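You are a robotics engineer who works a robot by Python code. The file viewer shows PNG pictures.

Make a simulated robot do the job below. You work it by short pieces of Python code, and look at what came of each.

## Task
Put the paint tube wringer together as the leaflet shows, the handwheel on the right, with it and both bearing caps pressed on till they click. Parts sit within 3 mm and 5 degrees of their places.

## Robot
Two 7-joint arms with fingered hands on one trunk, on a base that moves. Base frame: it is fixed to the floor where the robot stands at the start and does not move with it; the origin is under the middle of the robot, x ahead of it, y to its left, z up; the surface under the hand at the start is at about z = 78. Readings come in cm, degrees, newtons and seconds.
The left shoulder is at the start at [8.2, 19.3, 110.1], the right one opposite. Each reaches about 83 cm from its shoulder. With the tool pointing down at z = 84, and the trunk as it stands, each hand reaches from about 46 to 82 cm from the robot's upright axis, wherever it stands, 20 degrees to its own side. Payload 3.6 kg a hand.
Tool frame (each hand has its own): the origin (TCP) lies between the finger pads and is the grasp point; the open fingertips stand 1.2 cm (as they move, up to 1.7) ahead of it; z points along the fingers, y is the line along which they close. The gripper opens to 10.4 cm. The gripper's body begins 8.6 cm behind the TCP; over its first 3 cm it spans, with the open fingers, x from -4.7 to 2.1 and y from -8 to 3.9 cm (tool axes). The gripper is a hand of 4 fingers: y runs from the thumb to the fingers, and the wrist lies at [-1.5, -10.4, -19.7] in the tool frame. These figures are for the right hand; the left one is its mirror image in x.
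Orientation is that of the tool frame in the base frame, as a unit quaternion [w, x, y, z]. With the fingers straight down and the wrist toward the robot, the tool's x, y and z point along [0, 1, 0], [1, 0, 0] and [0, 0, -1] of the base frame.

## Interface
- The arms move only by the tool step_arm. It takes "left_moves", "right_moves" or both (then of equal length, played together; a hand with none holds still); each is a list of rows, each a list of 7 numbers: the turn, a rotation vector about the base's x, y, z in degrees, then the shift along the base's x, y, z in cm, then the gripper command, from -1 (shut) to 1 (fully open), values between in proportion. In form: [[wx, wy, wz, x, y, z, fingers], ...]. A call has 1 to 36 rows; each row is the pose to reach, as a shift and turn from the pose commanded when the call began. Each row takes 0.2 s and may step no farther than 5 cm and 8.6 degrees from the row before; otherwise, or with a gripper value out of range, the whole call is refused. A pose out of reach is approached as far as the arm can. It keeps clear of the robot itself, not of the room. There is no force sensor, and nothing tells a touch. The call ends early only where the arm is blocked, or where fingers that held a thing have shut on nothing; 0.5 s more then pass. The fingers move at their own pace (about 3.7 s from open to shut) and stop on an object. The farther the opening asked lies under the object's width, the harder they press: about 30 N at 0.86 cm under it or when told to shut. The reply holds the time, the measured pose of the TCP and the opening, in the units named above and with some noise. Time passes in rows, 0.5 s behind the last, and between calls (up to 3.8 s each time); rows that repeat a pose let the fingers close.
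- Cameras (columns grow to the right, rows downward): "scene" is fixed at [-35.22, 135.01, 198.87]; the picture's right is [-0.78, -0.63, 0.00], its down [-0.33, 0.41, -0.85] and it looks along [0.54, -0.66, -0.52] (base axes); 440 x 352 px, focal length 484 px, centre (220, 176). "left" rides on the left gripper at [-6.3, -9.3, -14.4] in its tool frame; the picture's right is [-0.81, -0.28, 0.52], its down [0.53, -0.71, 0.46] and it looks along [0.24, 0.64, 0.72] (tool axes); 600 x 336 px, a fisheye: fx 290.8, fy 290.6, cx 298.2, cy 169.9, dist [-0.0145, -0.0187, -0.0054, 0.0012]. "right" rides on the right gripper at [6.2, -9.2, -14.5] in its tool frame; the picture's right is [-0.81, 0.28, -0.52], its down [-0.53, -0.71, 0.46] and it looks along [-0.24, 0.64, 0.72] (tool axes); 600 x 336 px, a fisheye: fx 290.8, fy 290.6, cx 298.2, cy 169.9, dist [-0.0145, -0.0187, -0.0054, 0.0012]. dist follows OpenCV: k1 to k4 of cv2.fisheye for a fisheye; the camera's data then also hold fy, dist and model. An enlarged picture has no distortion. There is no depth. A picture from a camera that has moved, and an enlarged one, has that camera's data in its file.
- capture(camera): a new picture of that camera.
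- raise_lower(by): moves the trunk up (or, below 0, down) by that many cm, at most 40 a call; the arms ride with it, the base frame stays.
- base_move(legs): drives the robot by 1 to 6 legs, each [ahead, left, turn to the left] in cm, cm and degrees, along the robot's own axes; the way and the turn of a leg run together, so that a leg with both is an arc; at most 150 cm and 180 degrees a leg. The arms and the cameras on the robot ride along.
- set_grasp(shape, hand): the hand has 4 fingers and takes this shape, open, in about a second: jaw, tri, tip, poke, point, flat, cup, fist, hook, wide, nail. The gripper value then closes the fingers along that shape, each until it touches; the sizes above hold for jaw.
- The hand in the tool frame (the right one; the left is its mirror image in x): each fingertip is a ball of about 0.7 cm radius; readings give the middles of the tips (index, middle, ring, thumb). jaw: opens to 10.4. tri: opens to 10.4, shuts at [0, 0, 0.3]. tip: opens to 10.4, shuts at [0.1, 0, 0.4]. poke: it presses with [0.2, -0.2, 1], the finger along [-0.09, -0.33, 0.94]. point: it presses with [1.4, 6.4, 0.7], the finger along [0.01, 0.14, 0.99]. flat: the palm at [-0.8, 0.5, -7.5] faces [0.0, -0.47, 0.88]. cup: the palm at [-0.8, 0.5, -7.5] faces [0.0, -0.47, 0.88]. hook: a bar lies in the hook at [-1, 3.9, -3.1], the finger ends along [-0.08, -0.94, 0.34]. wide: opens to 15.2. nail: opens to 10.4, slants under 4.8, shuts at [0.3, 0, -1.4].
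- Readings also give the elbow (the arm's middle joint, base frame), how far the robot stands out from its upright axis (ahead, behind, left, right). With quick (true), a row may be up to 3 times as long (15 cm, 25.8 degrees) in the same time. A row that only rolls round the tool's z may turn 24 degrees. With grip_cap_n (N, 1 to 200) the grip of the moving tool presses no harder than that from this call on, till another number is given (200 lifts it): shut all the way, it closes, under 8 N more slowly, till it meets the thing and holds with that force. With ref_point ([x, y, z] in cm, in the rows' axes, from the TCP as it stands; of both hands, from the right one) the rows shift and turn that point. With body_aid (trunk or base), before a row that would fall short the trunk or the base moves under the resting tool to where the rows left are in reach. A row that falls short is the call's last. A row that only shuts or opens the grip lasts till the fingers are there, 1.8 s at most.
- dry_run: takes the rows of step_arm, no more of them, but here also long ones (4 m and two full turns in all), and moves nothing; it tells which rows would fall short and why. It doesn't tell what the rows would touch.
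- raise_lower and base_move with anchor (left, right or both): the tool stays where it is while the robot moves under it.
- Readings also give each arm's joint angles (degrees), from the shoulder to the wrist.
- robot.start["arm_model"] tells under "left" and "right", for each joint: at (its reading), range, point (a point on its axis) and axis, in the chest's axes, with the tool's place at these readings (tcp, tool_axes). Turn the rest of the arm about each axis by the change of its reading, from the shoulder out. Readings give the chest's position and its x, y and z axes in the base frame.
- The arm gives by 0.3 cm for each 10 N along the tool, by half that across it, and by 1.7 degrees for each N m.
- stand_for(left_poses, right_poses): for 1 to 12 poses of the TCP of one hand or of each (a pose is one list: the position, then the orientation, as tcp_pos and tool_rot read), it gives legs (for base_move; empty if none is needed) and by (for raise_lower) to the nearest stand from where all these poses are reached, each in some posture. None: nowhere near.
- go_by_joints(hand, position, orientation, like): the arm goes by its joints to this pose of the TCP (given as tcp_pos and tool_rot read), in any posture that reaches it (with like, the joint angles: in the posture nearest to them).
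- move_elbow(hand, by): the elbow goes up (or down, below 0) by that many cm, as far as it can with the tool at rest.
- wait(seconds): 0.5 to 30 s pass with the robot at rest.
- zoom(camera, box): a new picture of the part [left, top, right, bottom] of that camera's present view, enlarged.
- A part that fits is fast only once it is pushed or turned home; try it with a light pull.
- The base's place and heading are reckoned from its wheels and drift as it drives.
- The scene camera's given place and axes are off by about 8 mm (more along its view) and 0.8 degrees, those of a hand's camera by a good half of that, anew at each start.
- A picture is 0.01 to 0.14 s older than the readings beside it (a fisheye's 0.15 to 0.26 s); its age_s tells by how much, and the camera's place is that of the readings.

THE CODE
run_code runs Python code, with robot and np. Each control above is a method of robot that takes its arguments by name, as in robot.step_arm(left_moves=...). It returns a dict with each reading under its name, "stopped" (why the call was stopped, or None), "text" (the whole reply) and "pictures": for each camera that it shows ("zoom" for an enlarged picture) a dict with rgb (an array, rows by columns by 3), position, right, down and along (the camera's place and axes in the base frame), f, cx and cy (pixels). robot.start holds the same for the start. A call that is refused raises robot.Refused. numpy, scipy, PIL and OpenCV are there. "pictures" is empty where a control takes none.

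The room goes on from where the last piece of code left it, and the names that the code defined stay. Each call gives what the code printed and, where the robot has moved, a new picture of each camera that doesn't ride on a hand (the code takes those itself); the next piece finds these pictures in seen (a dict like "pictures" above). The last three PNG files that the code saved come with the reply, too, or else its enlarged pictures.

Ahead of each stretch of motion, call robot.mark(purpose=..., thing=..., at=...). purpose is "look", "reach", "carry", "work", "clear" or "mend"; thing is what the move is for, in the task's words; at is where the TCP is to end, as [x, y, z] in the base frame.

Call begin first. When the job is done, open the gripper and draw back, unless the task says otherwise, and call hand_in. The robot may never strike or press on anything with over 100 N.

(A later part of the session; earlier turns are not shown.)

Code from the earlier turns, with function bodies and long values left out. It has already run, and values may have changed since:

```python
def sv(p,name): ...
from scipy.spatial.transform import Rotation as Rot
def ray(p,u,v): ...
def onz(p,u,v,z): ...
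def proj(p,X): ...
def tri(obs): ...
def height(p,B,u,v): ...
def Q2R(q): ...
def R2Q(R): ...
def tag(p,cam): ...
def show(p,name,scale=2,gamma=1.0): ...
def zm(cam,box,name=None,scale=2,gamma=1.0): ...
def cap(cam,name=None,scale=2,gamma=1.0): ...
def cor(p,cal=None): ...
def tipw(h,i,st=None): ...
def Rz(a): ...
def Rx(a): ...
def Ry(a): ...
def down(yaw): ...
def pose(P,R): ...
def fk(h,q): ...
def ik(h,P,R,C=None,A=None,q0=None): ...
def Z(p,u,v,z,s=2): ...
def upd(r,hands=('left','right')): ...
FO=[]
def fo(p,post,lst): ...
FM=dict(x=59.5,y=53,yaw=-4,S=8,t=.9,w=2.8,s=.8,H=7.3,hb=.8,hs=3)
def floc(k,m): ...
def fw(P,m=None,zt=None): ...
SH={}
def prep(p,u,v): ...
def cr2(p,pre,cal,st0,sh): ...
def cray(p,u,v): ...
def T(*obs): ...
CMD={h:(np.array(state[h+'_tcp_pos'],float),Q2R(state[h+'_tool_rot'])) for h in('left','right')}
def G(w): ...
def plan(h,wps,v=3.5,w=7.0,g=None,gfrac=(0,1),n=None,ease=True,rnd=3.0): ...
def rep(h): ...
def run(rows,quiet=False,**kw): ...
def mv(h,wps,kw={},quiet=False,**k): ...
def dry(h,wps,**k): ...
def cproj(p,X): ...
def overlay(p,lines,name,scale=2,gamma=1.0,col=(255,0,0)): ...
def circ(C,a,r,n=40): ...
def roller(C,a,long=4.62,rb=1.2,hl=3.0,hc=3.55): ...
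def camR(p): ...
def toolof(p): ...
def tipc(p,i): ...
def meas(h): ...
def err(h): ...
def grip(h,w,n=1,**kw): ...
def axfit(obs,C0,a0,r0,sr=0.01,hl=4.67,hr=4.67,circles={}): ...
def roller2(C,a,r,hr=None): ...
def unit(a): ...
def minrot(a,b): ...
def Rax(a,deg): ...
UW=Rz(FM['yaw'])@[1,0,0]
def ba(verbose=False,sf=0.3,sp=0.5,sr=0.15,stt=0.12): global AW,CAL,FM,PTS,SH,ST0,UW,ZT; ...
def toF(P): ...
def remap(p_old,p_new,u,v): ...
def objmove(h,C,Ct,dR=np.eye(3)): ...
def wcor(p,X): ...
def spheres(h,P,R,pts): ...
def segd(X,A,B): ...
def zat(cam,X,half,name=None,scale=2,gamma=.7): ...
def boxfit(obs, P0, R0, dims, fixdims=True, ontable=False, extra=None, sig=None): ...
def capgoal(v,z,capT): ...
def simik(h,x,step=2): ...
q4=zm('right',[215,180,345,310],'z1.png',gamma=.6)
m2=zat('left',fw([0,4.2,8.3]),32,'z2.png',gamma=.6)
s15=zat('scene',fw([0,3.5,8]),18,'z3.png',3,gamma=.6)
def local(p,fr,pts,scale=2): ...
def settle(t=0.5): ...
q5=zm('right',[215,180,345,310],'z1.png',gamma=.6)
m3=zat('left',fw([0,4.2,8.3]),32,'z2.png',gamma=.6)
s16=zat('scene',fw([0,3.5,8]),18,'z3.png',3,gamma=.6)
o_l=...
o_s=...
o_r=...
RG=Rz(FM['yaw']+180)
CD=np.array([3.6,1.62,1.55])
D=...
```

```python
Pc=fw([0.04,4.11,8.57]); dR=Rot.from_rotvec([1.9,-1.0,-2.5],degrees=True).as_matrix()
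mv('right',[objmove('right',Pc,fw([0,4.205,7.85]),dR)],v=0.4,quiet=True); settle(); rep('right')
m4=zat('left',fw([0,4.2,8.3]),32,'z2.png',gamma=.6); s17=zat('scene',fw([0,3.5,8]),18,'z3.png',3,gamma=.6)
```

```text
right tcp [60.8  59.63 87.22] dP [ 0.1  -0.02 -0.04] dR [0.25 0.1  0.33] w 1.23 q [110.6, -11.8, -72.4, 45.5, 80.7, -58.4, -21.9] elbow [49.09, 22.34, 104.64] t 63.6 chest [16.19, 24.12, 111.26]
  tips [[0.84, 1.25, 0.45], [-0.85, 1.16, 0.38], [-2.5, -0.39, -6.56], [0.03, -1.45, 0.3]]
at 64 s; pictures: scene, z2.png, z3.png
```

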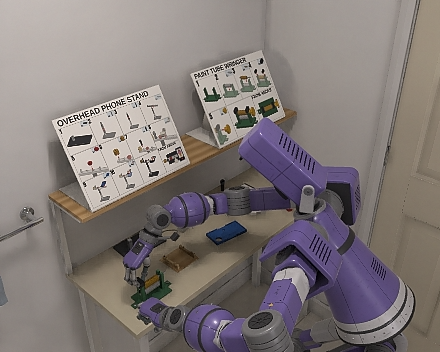

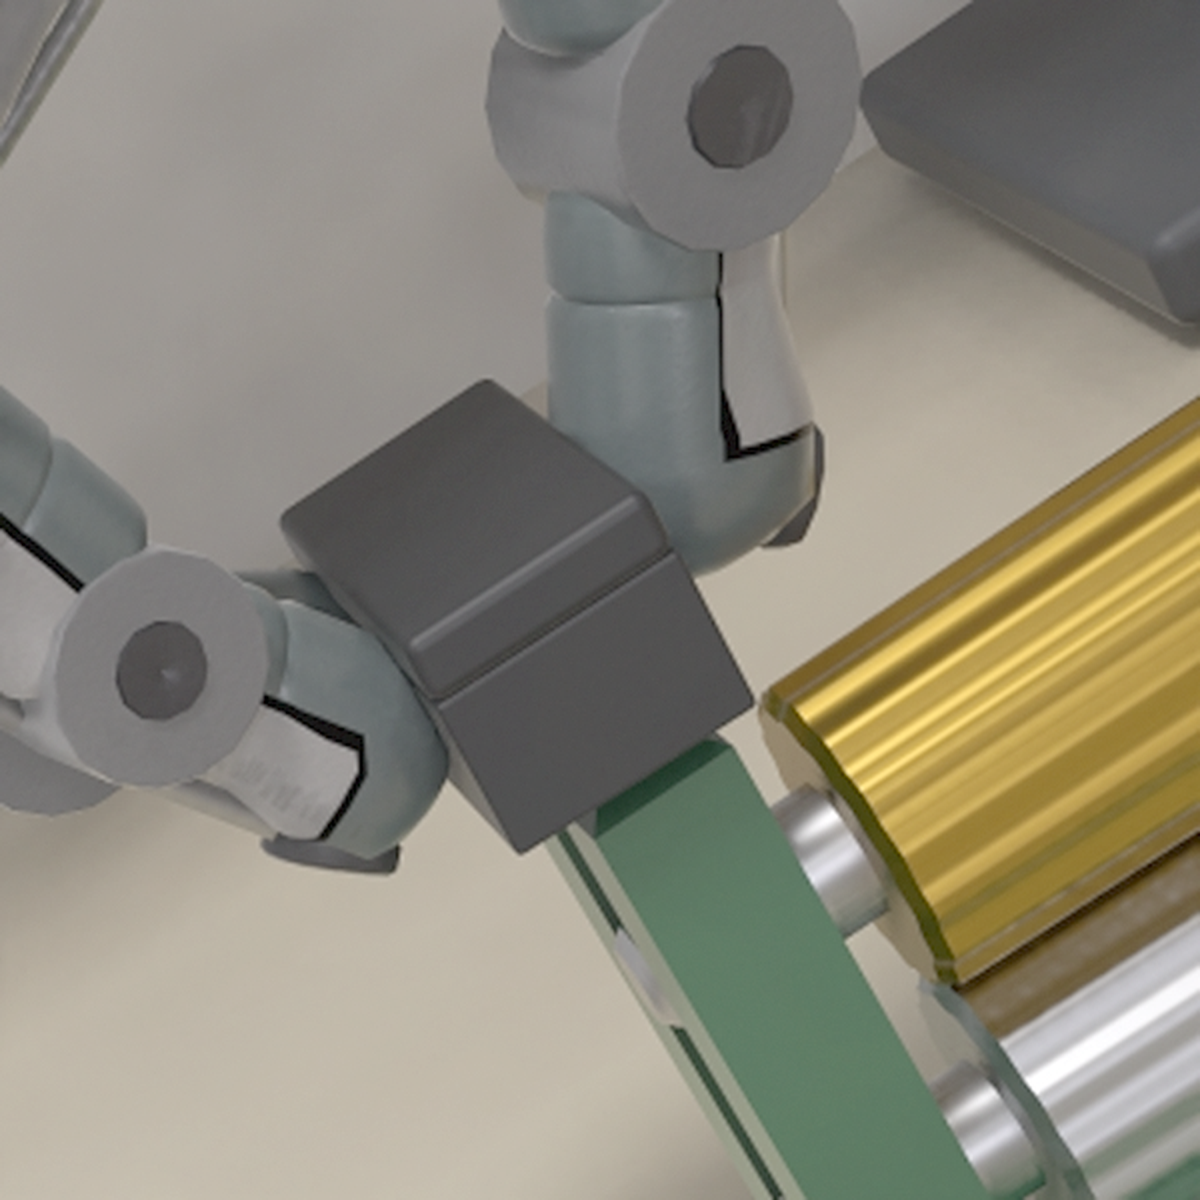

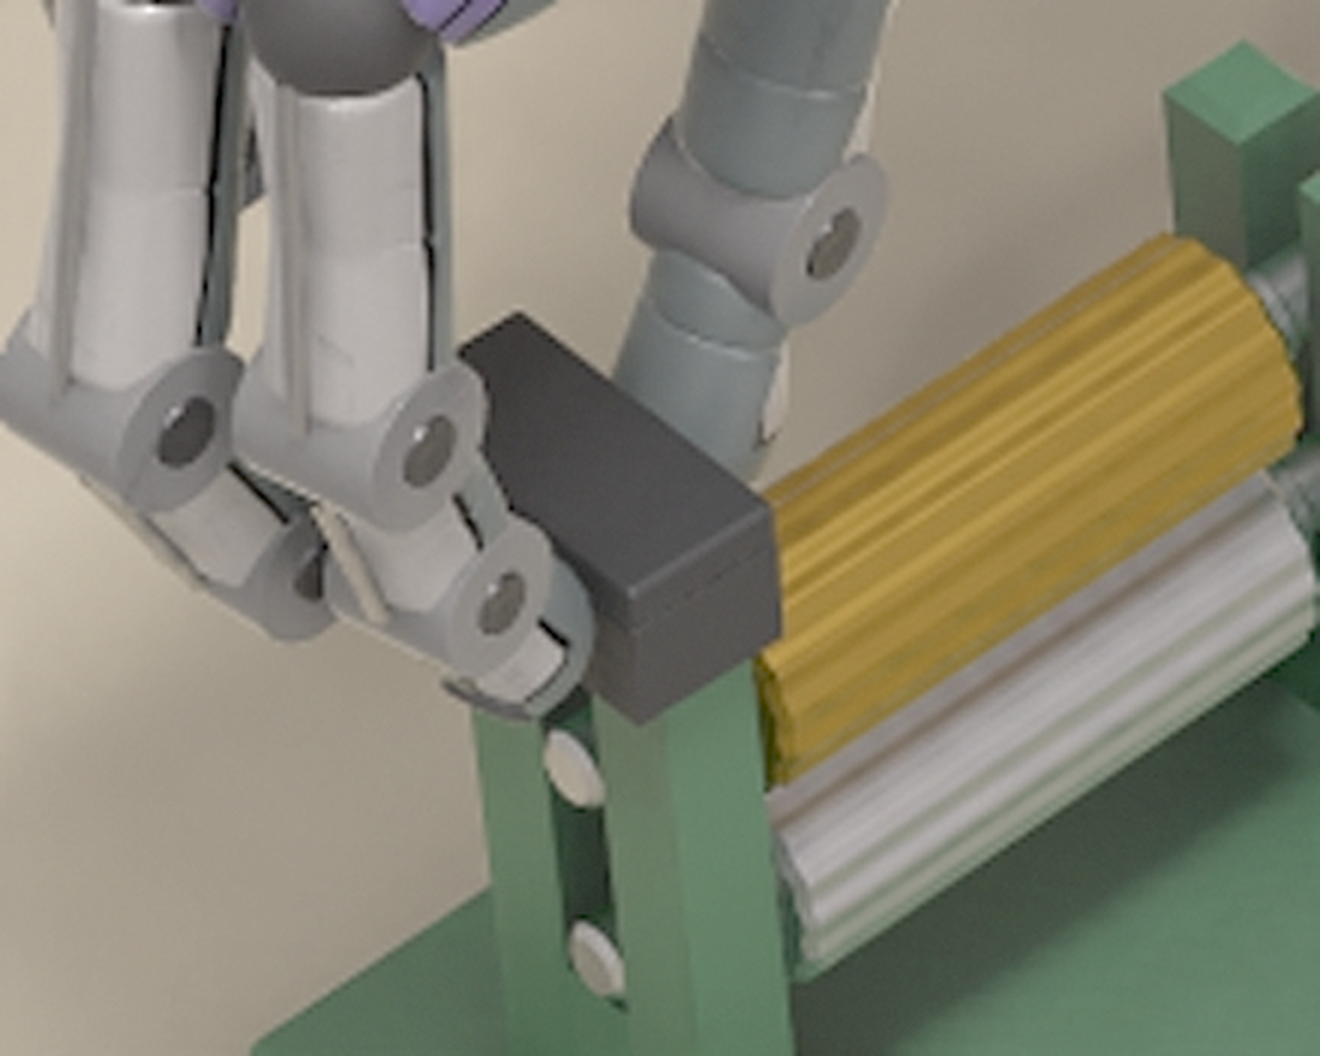

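```python
o_l=local(m4,[((1,-2,1,'H'),597,839),((1,-2,-1,'H'),733,745)],[((1,-1,0),520,856),((1,1,0),756,703),((1,1,1),639,488),((-1,1,1),486,376),((-1,-1,1),277,518),((1,-1,1),411,644)])
o_s=local(s17,[((-1,2,1,'H'),1163,95),((-1,1,1,'H'),1240,145)],[],3)
o_s=[(s17,k,(u+.5)/1.5,(v+.5)/1.5) for k,u,v in[((1,-1,0),638,725),((1,1,0),782,635),((1,1,1),772,503),((-1,1,1),521,310),((1,-1,1),629,594)]]
Pc,Rc,D=boxfit(o_l+o_s,fw([0,4.2,8]),RG,CD,True); print('   in frame',toF(Pc),Rot.from_matrix(Rc@RG.T).as_rotvec(degrees=True))
```

```text
left offset [18.95  0.54] spread 1.2
scene offset [-0.03 -2.25] spread 1.7
cost 6.9 P [60.83 59.58 85.82] zyx [176.21   0.61  -1.25] dims [3.6  1.62 1.55] sd [0.02 0.01 0.01] [0.35 0.23 0.21]
   in frame [0.09 4.31 7.84] [ 1.21 -0.68 -0.41]
at 64 s; pictures: none, as the robot has not moved
```

```python
dR=Rot.from_rotvec([-.8,.4,.3],degrees=True).as_matrix()
w=[objmove('right',Pc,fw([0.01,4.21,7.75]),dR),objmove('right',Pc,fw([0.01,4.21,6.8]),dR)]
mv('right',w,v=0.2,rnd=0.05,w=1.0,ease=False,quiet=True); settle(); rep('right')
m5=zat('left',fw([0,4.2,8.3]),32,'z2.png',gamma=.6); s18=zat('scene',fw([0,3.5,8]),18,'z3.png',3,gamma=.6); q6=zm('right',[215,180,345,310],'z1.png',gamma=.6)
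```

```text
right tcp [60.68 59.5  86.35] dP [ 0.06 -0.07  0.13] dR [-0.21 -0.16  0.02] w 1.36 q [114.8, -11.8, -83.5, 43.9, 91.9, -53.9, -22.0] elbow [48.97, 22.58, 106.35] t 65.7 chest [16.17, 24.1, 111.26]
  tips [[0.84, 1.25, 0.45], [-0.85, 1.16, 0.38], [-2.5, -0.39, -6.56], [0.03, -1.45, 0.3]]
at 66 s; pictures: scene, z2.png, z3.png, z1.png
```

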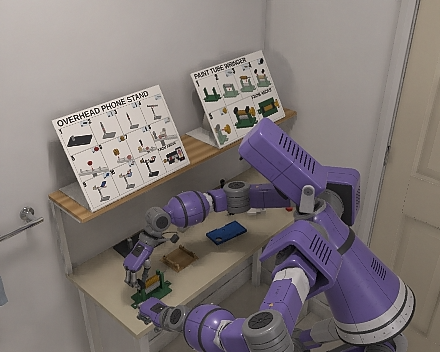

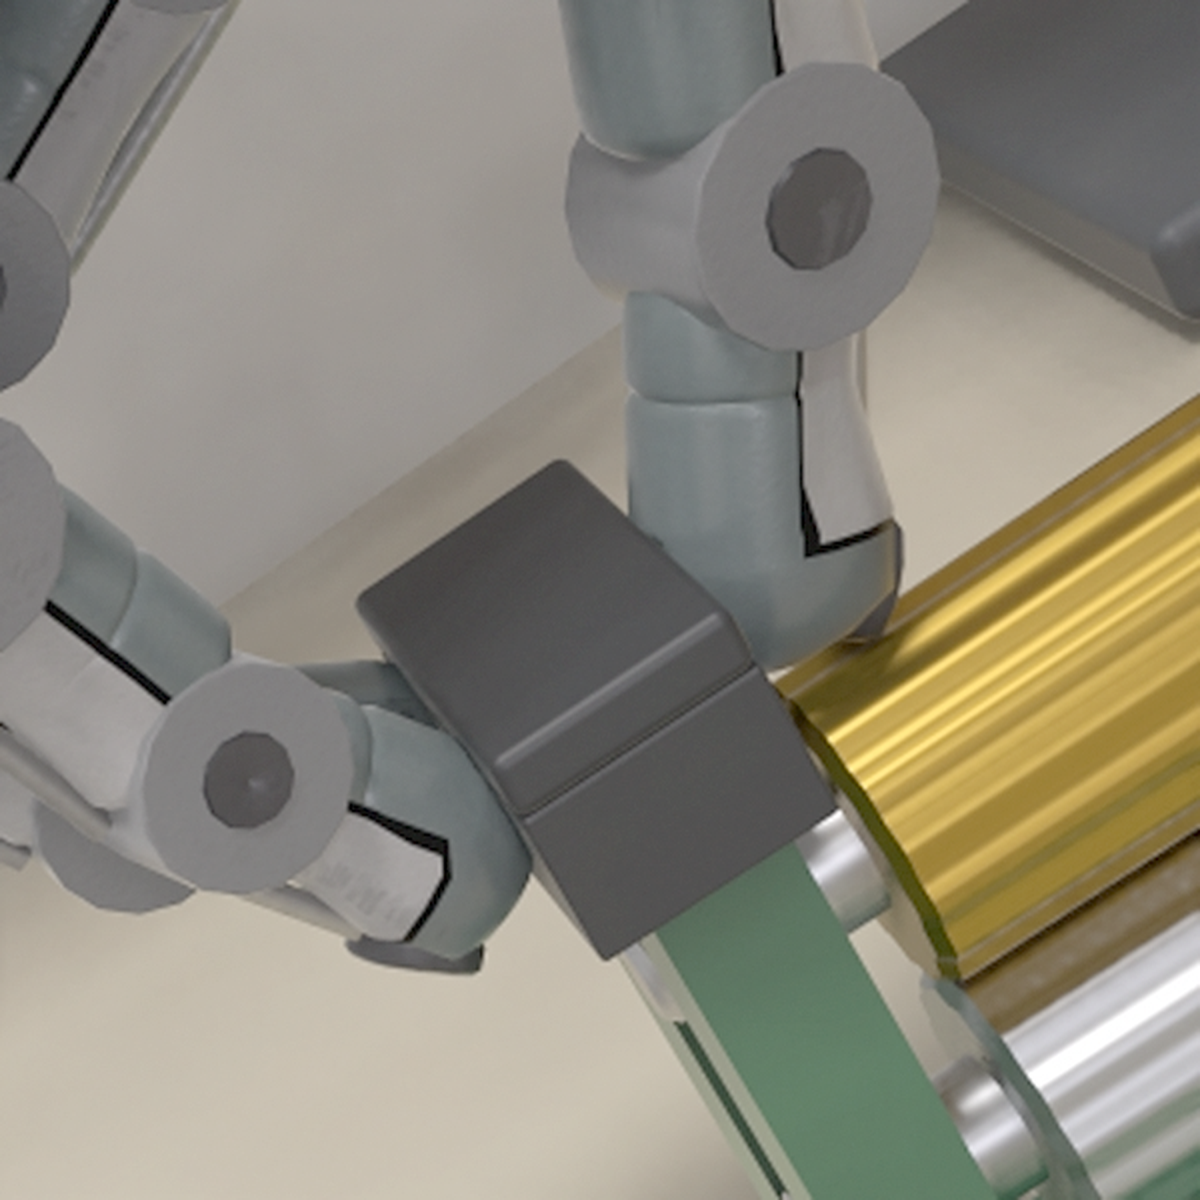

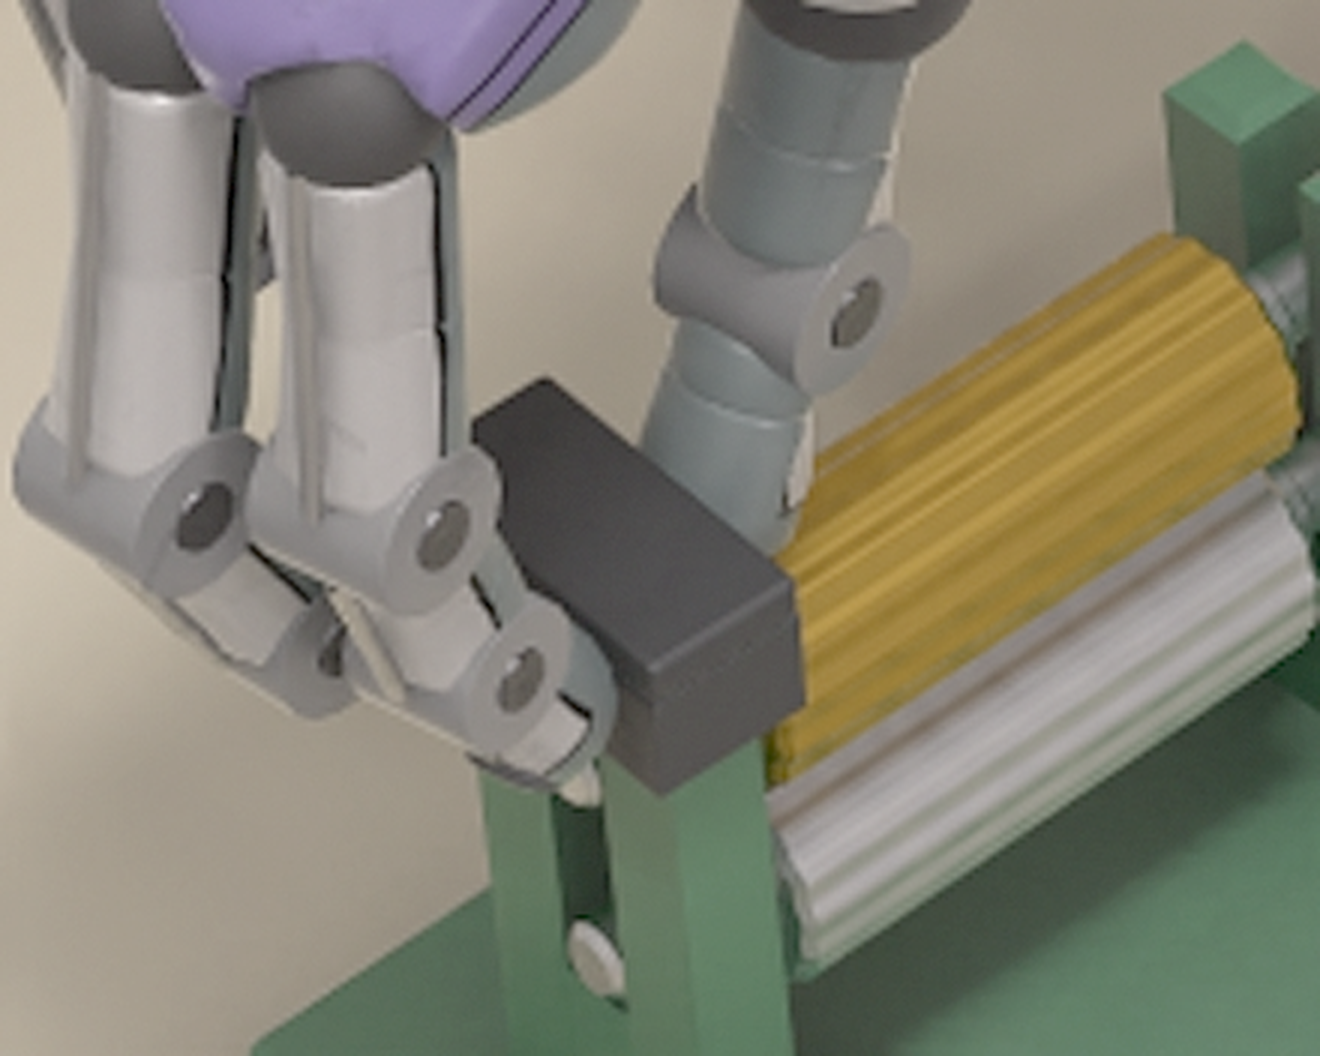

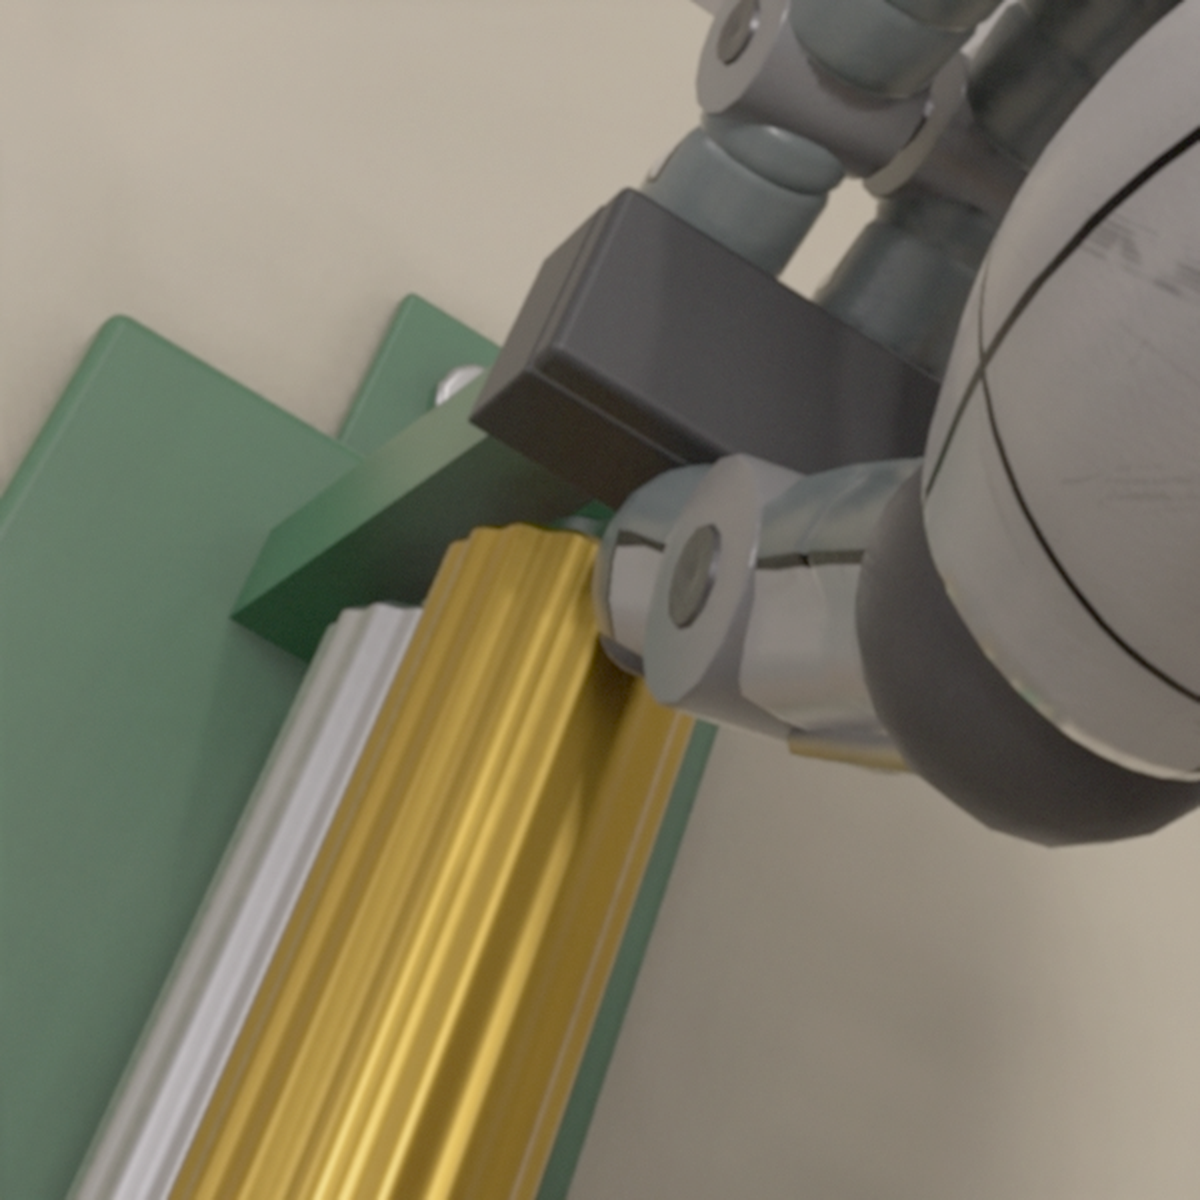

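```python
LREF=m3
def lview(X,half,name=None,gamma=.6):
    # left camera picture, registered on the resting frame by matching the rollers/posts to the reference picture
    p=zat('left',X,half,name,gamma=gamma); return p
def caph(p,off,pts):
    o=[(p,k,u+off[0],v+off[1]) for k,u,v in pts]; return o
o_l=[(m3,k,u,v-2) for k,u,v in[((1,-1,0),606,962),((1,1,0),838,809),((1,1,1),724,604),((-1,1,1),562,456),((-1,-1,1),353,600),((1,-1,1),497,760)]]
o_s=[(s18,k,(u+.5)/1.5,(v+.5)/1.5) for k,u,v in[((1,-1,0),662,797),((1,1,0),806,703),((1,1,1),793,576),((-1,1,1),547,375),((1,-1,1),651,668)]]
Pc,Rc,D=boxfit(o_l+o_s,fw([0,4.2,7]),RG,CD,True); print('   in frame',toF(Pc),Rot.from_matrix(Rc@RG.T).as_rotvec(degrees=True))
print([toF(tipw('right',i)) for i in(0,1,3)])
P,R=CMD['right']
robot.mark(purpose='work',thing='first bearing cap',at=(P+[0,0,0.3]).round(1).tolist())
x=np.array([[0,0,0,0,0,0.1,G(2.3)],[0,0,0,0,0,0.2,G(2.3)],[0,0,0,0,0,0.3,G(2.3)],[0,0,0,0,0,0.5,G(2.3)],[0,0,0,0,0,1.2,G(2.3)],[0,0,0,0,-0.05,1.9,G(2.3)]])
run({'right':x}); print([toF(tipw('right',i)) for i in(0,1,3)])
m6=zat('left',fw([0,4.2,8.3]),32,'z2.png',gamma=.6)
```

```text
cost 15.0 P [60.76 59.47 84.98] zyx [175.43   2.95  -0.17] dims [3.6  1.62 1.55] sd [0.02 0.01 0.01] [0.35 0.23 0.22]
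   in frame [0.03 4.2  7.  ] [-0.04 -2.95 -1.2 ]
[array([-0.91,  5.46,  7.94]), array([0.78, 5.41, 8.02]), array([-0.04,  2.78,  8.05])]
right tcp [60.76 59.32 88.03] dP [ 0.14 -0.2  -0.09] dR [-0.09 -0.16 -0.09] w 2.26 q [116.3, -10.9, -82.6, 45.7, 91.7, -55.2, -20.6] elbow [49.27, 22.17, 107.28] t 67.4 chest [16.19, 24.11, 111.26]
  tips [[0.89, 1.87, 0.41], [-0.92, 1.77, 0.36], [-2.54, -0.66, -5.67], [-0.05, -2.01, 0.32]]
[array([-0.88,  5.91,  9.67]), array([0.93, 5.85, 9.74]), array([0.14, 2.05, 9.69])]
at 67 s; pictures: scene, z2.png
```

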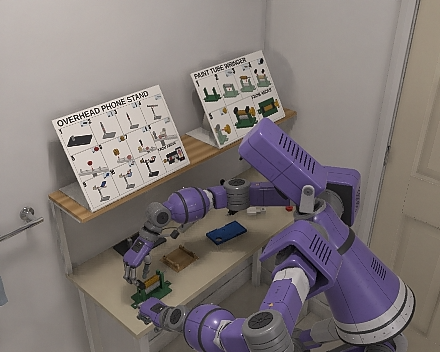

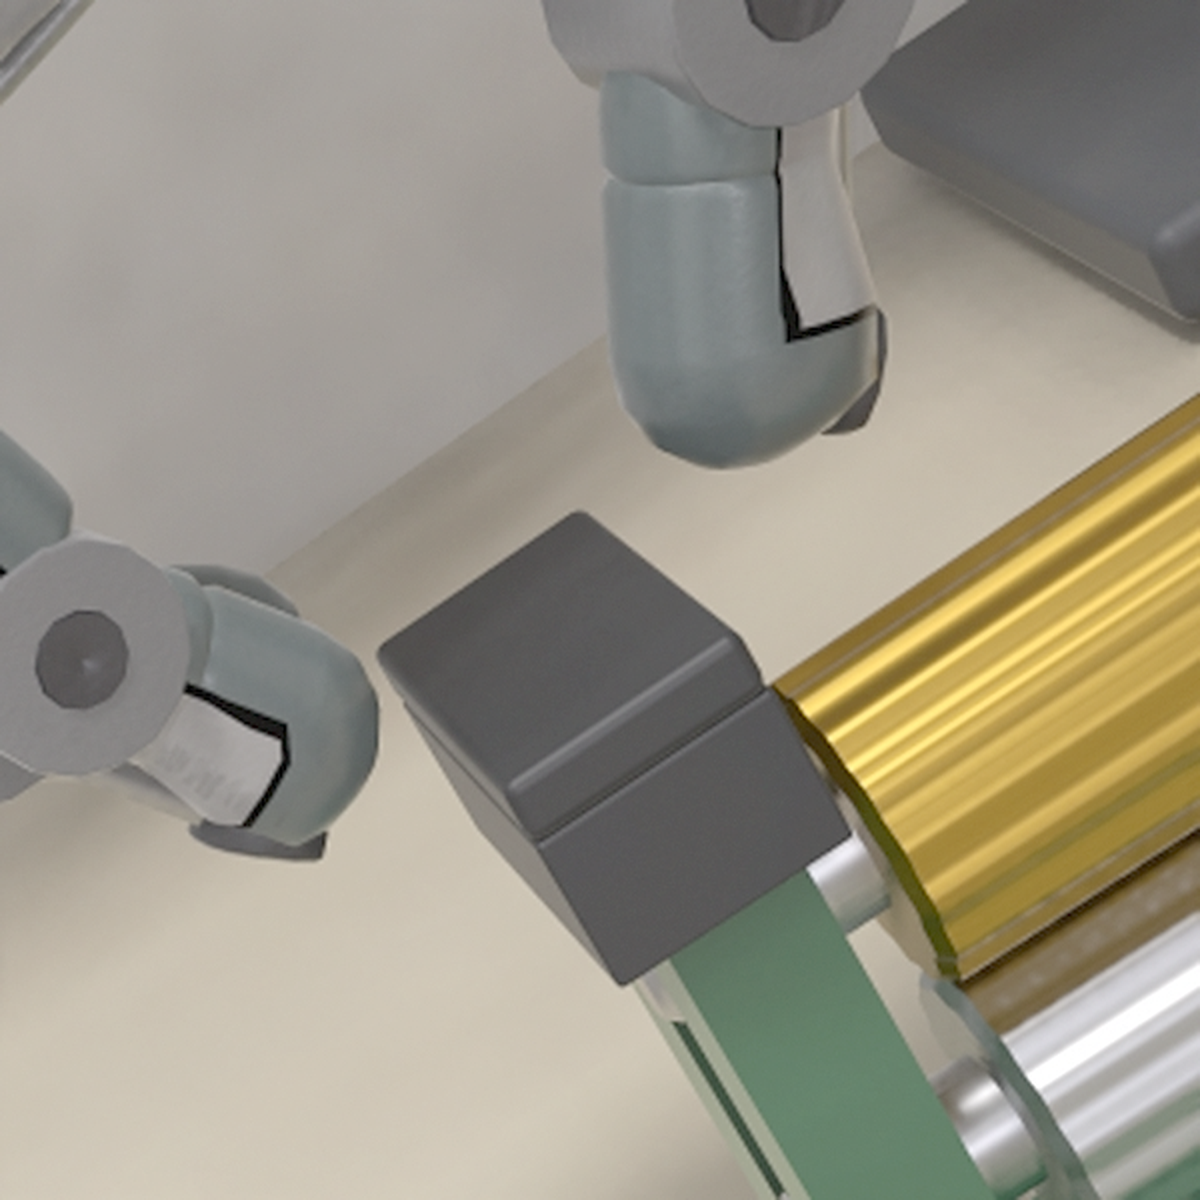

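```python
def capz(p,v0,pts,ref=None):
    Pc,Rc,D=boxfit([(ref or p,k,u,v) for k,u,v in pts],fw([0,v0,6.6]),RG,CD,True,extra=lambda P,R:[toF(P)[0]/0.02]); print('   in frame',toF(Pc),Rot.from_matrix(Rc@RG.T).as_rotvec(degrees=True))
capz(m3,4.2,[((1,-1,0),621,987),((1,1,0),855,832),((1,1,1),736,629),((-1,1,1),580,506),((-1,-1,1),374,650)])
P,R=CMD['right']
run({'right':np.array([[0,0,0,-0.03*t,0.17*t,-0.1*t,-1] for t in(.25,.5,.75,1,1)]+[[0,0,0,-0.03,0.17,-z,-1] for z in(.4,.7,.95,1.2,1.45,1.7,1.7)])},grip_cap_n=15); print([toF(tipw('right',i)) for i in(0,1,3)])
m7=zat('left',fw([0,4.2,8.3]),32,'z2.png',gamma=.6); s19=zat('scene',fw([0,3.5,8]),18,'z3.png',2,gamma=.6)
```

```text
cost 4.6 P [60.72 59.5  84.67] zyx [175.86   0.08   0.42] dims [3.6  1.62 1.55] sd [0.02 0.01 0.01] [0.47 0.26 0.27]
   in frame [-0.01  4.22  6.7 ] [-0.43 -0.05 -0.76]
right tcp [60.74 59.49 87.5 ] dP [ 0.15 -0.2   1.08] dR [ 0.14 -0.17 -0.09] w 0.03 q [115.4, -12.0, -82.3, 43.7, 91.3, -54.8, -21.8] elbow [49.52, 22.75, 106.67] t 70.5 chest [16.14, 23.94, 111.35]
  tips [[0.93, 0.09, 0.34], [-0.84, 0.12, 0.3], [-2.48, -0.33, -6.41], [0.01, -0.42, 0.22]]
[array([-0.92,  4.3 ,  9.18]), array([0.85, 4.36, 9.23]), array([0.01, 3.8 , 9.29])]
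at 71 s; pictures: scene, z2.png, z3.png
```

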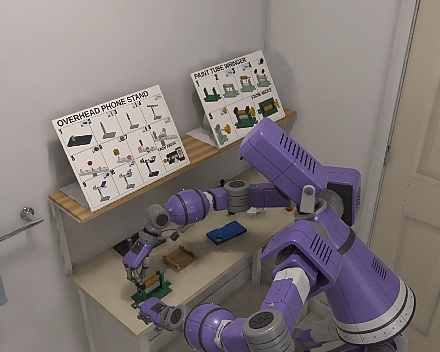

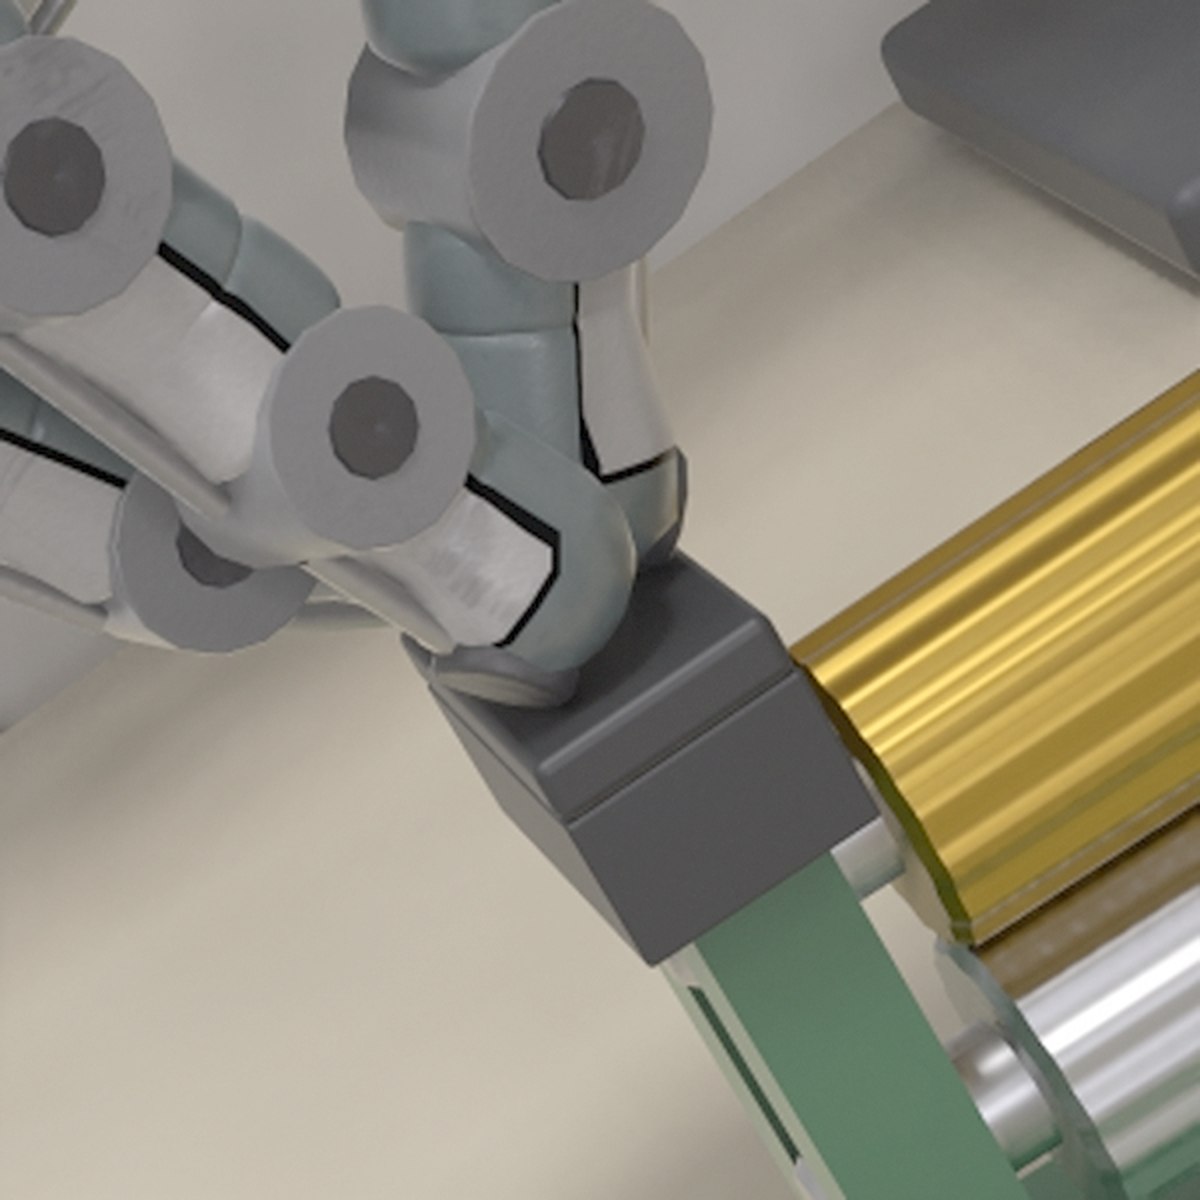

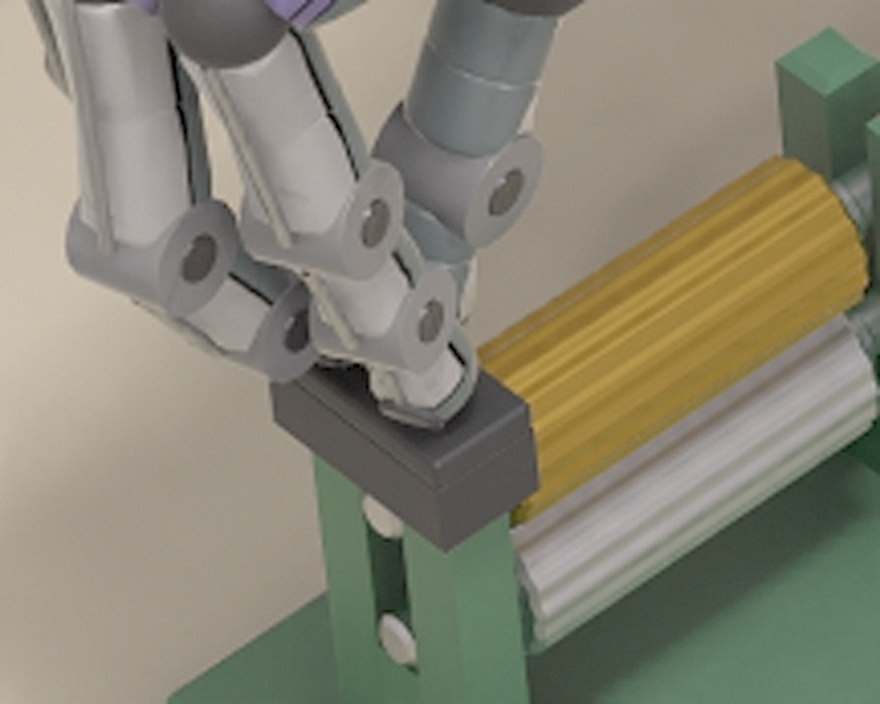

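```python
P,R=CMD['right']; z0=P[2]   # 86.42; contact at about 87.5
def rows(lst): return np.array([[0,0,0,*d,G(w) ] for d,w in lst],float)
u=UW*0.7
x=rows([([0,0,.7],0),([0,0,1.35],0.6),([0,0,1.45],1.4),(u*.4+[0,0,1.45],2.2),(u*.8+[0,0,1.45],2.6),(u+[0,0,1.4],2.6),(u+[0,0,1.2],2.6),(u+[0,0,.6],2.6),(u+[0,0,0.1],2.6),(u+[0,0,-0.22],2.6)])
run({'right':x},grip_cap_n=7); print([toF(tipw('right',i)) for i in(0,1,3)])
grip('right',0,1)
m8=zat('left',fw([0,4.2,8.3]),32,'z1.png',gamma=.6,scale=1)
run({'right':rows([([0,0,.15],0),([0,0,.3],0),([0,0,.4],0),([0,0,.4],0)])})
m9=zat('left',fw([0,4.2,8.3]),32,'z2.png',gamma=.6); s19=zat('scene',fw([0,3.5,8]),18,'z3.png',2,gamma=.6)
```

```text
right tcp [61.44 59.53 86.26] dP [ 0.15 -0.12  0.06] dR [ 0.02 -0.17 -0.09] w 2.84 q [114.0, -13.2, -81.1, 40.2, 91.0, -54.9, -25.0] elbow [48.49, 23.36, 106.1] t 73.0 chest [16.2, 24.09, 111.12]
  tips [[0.88, 1.97, 0.45], [-0.8, 2.02, 0.44], [-2.47, -0.7, -5.5], [-0.12, -2.14, 0.2]]
[array([-0.21,  6.26,  7.87]), array([1.47, 6.35, 7.9 ]), array([0.87, 2.17, 8.04])]
right tcp [61.45 59.43 86.16] dP [ 0.16 -0.22 -0.04] dR [-0.1  -0.28 -0.09] w 1.28 q [114.0, -13.1, -81.2, 40.3, 91.0, -54.9, -25.0] elbow [48.49, 23.36, 106.1] t 74.6 chest [16.21, 24.08, 111.12]
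  tips [[0.87, 1.33, 0.22], [-0.89, 1.25, 0.37], [-2.48, -0.7, -6.08], [-0.17, -1.53, 0.26]]
right tcp [61.4  59.63 86.6 ] dP [ 0.11 -0.02 -0.  ] dR [ 0.02 -0.17 -0.09] w 1.24 q [114.3, -13.0, -81.0, 40.7, 90.9, -55.2, -24.5] elbow [48.89, 23.19, 106.3] t 76.0 chest [16.24, 24.11, 111.12]
  tips [[0.87, 1.33, 0.22], [-0.89, 1.25, 0.37], [-2.45, -0.42, -6.62], [-0.17, -1.53, 0.26]]
at 76 s; pictures: scene, z1.png, z2.png, z3.png
```

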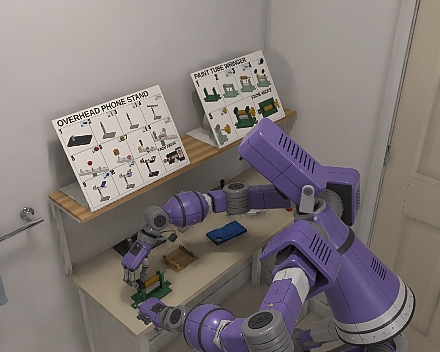

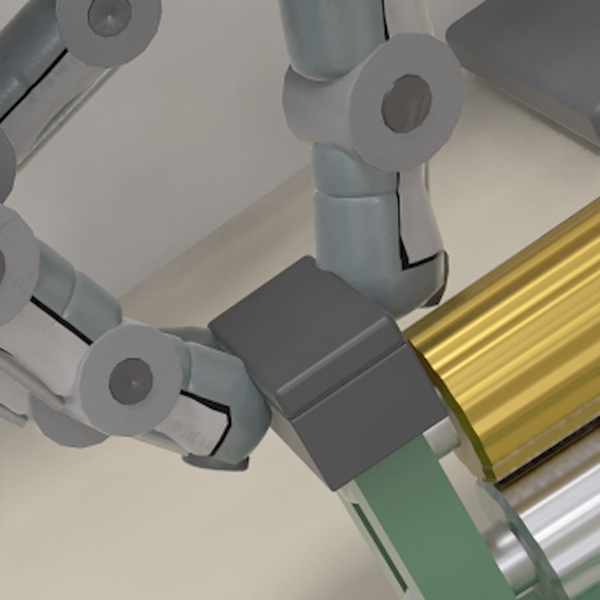

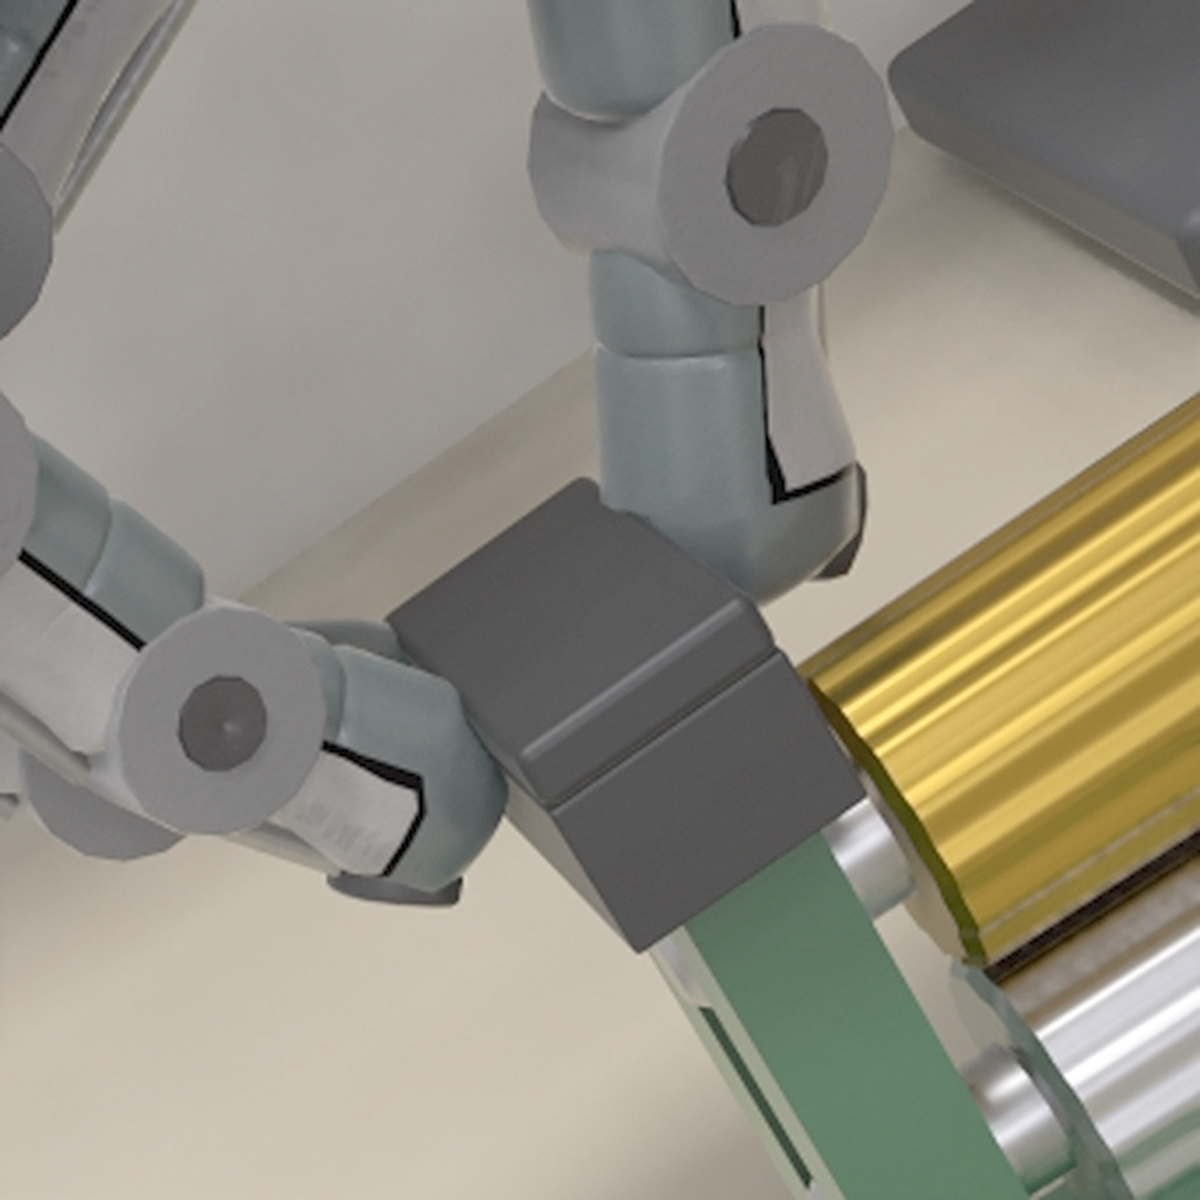

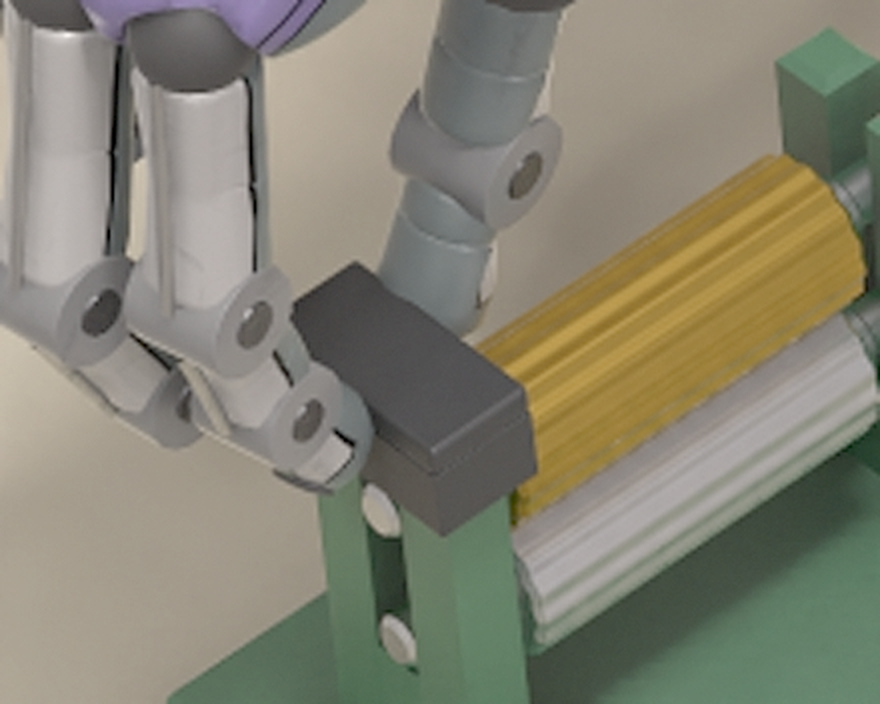

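```python
robot.mark(purpose='mend',thing='first bearing cap',at=[60.8,59.5,86.3])
u=-UW*0.55
run({'right':rows([([0,0,0],2.2),([0,0,0],2.2),([0,0,0],2.2),(u*.5+[0,0,-0.15],2.2),(u+[0,0,-0.33],2.2),(u+[0,0,-0.33],2.2)])}); print([toF(tipw('right',i)) for i in(0,1,3)])
m10=zat('left',fw([0,4.2,8.3]),32,'z2.png',gamma=.6); s20=zat('scene',fw([0,3.5,8]),18,'z3.png',2,gamma=.6)
```

```text
right tcp [60.75 59.55 86.42] dP [ 0.01 -0.13  0.15] dR [ 0.02 -0.28 -0.09] w 2.09 q [114.1, -12.2, -81.5, 43.2, 90.0, -54.8, -22.5] elbow [49.04, 22.67, 106.4] t 78.2 chest [16.19, 24.09, 111.12]
  tips [[0.89, 1.85, 0.37], [-0.87, 1.8, 0.43], [-2.46, -0.75, -5.52], [-0.1, -1.93, 0.33]]
[array([-0.91,  6.12,  8.1 ]), array([0.85, 6.11, 8.06]), array([0.16, 2.36, 8.07])]
at 78 s; pictures: scene, z2.png, z3.png
```

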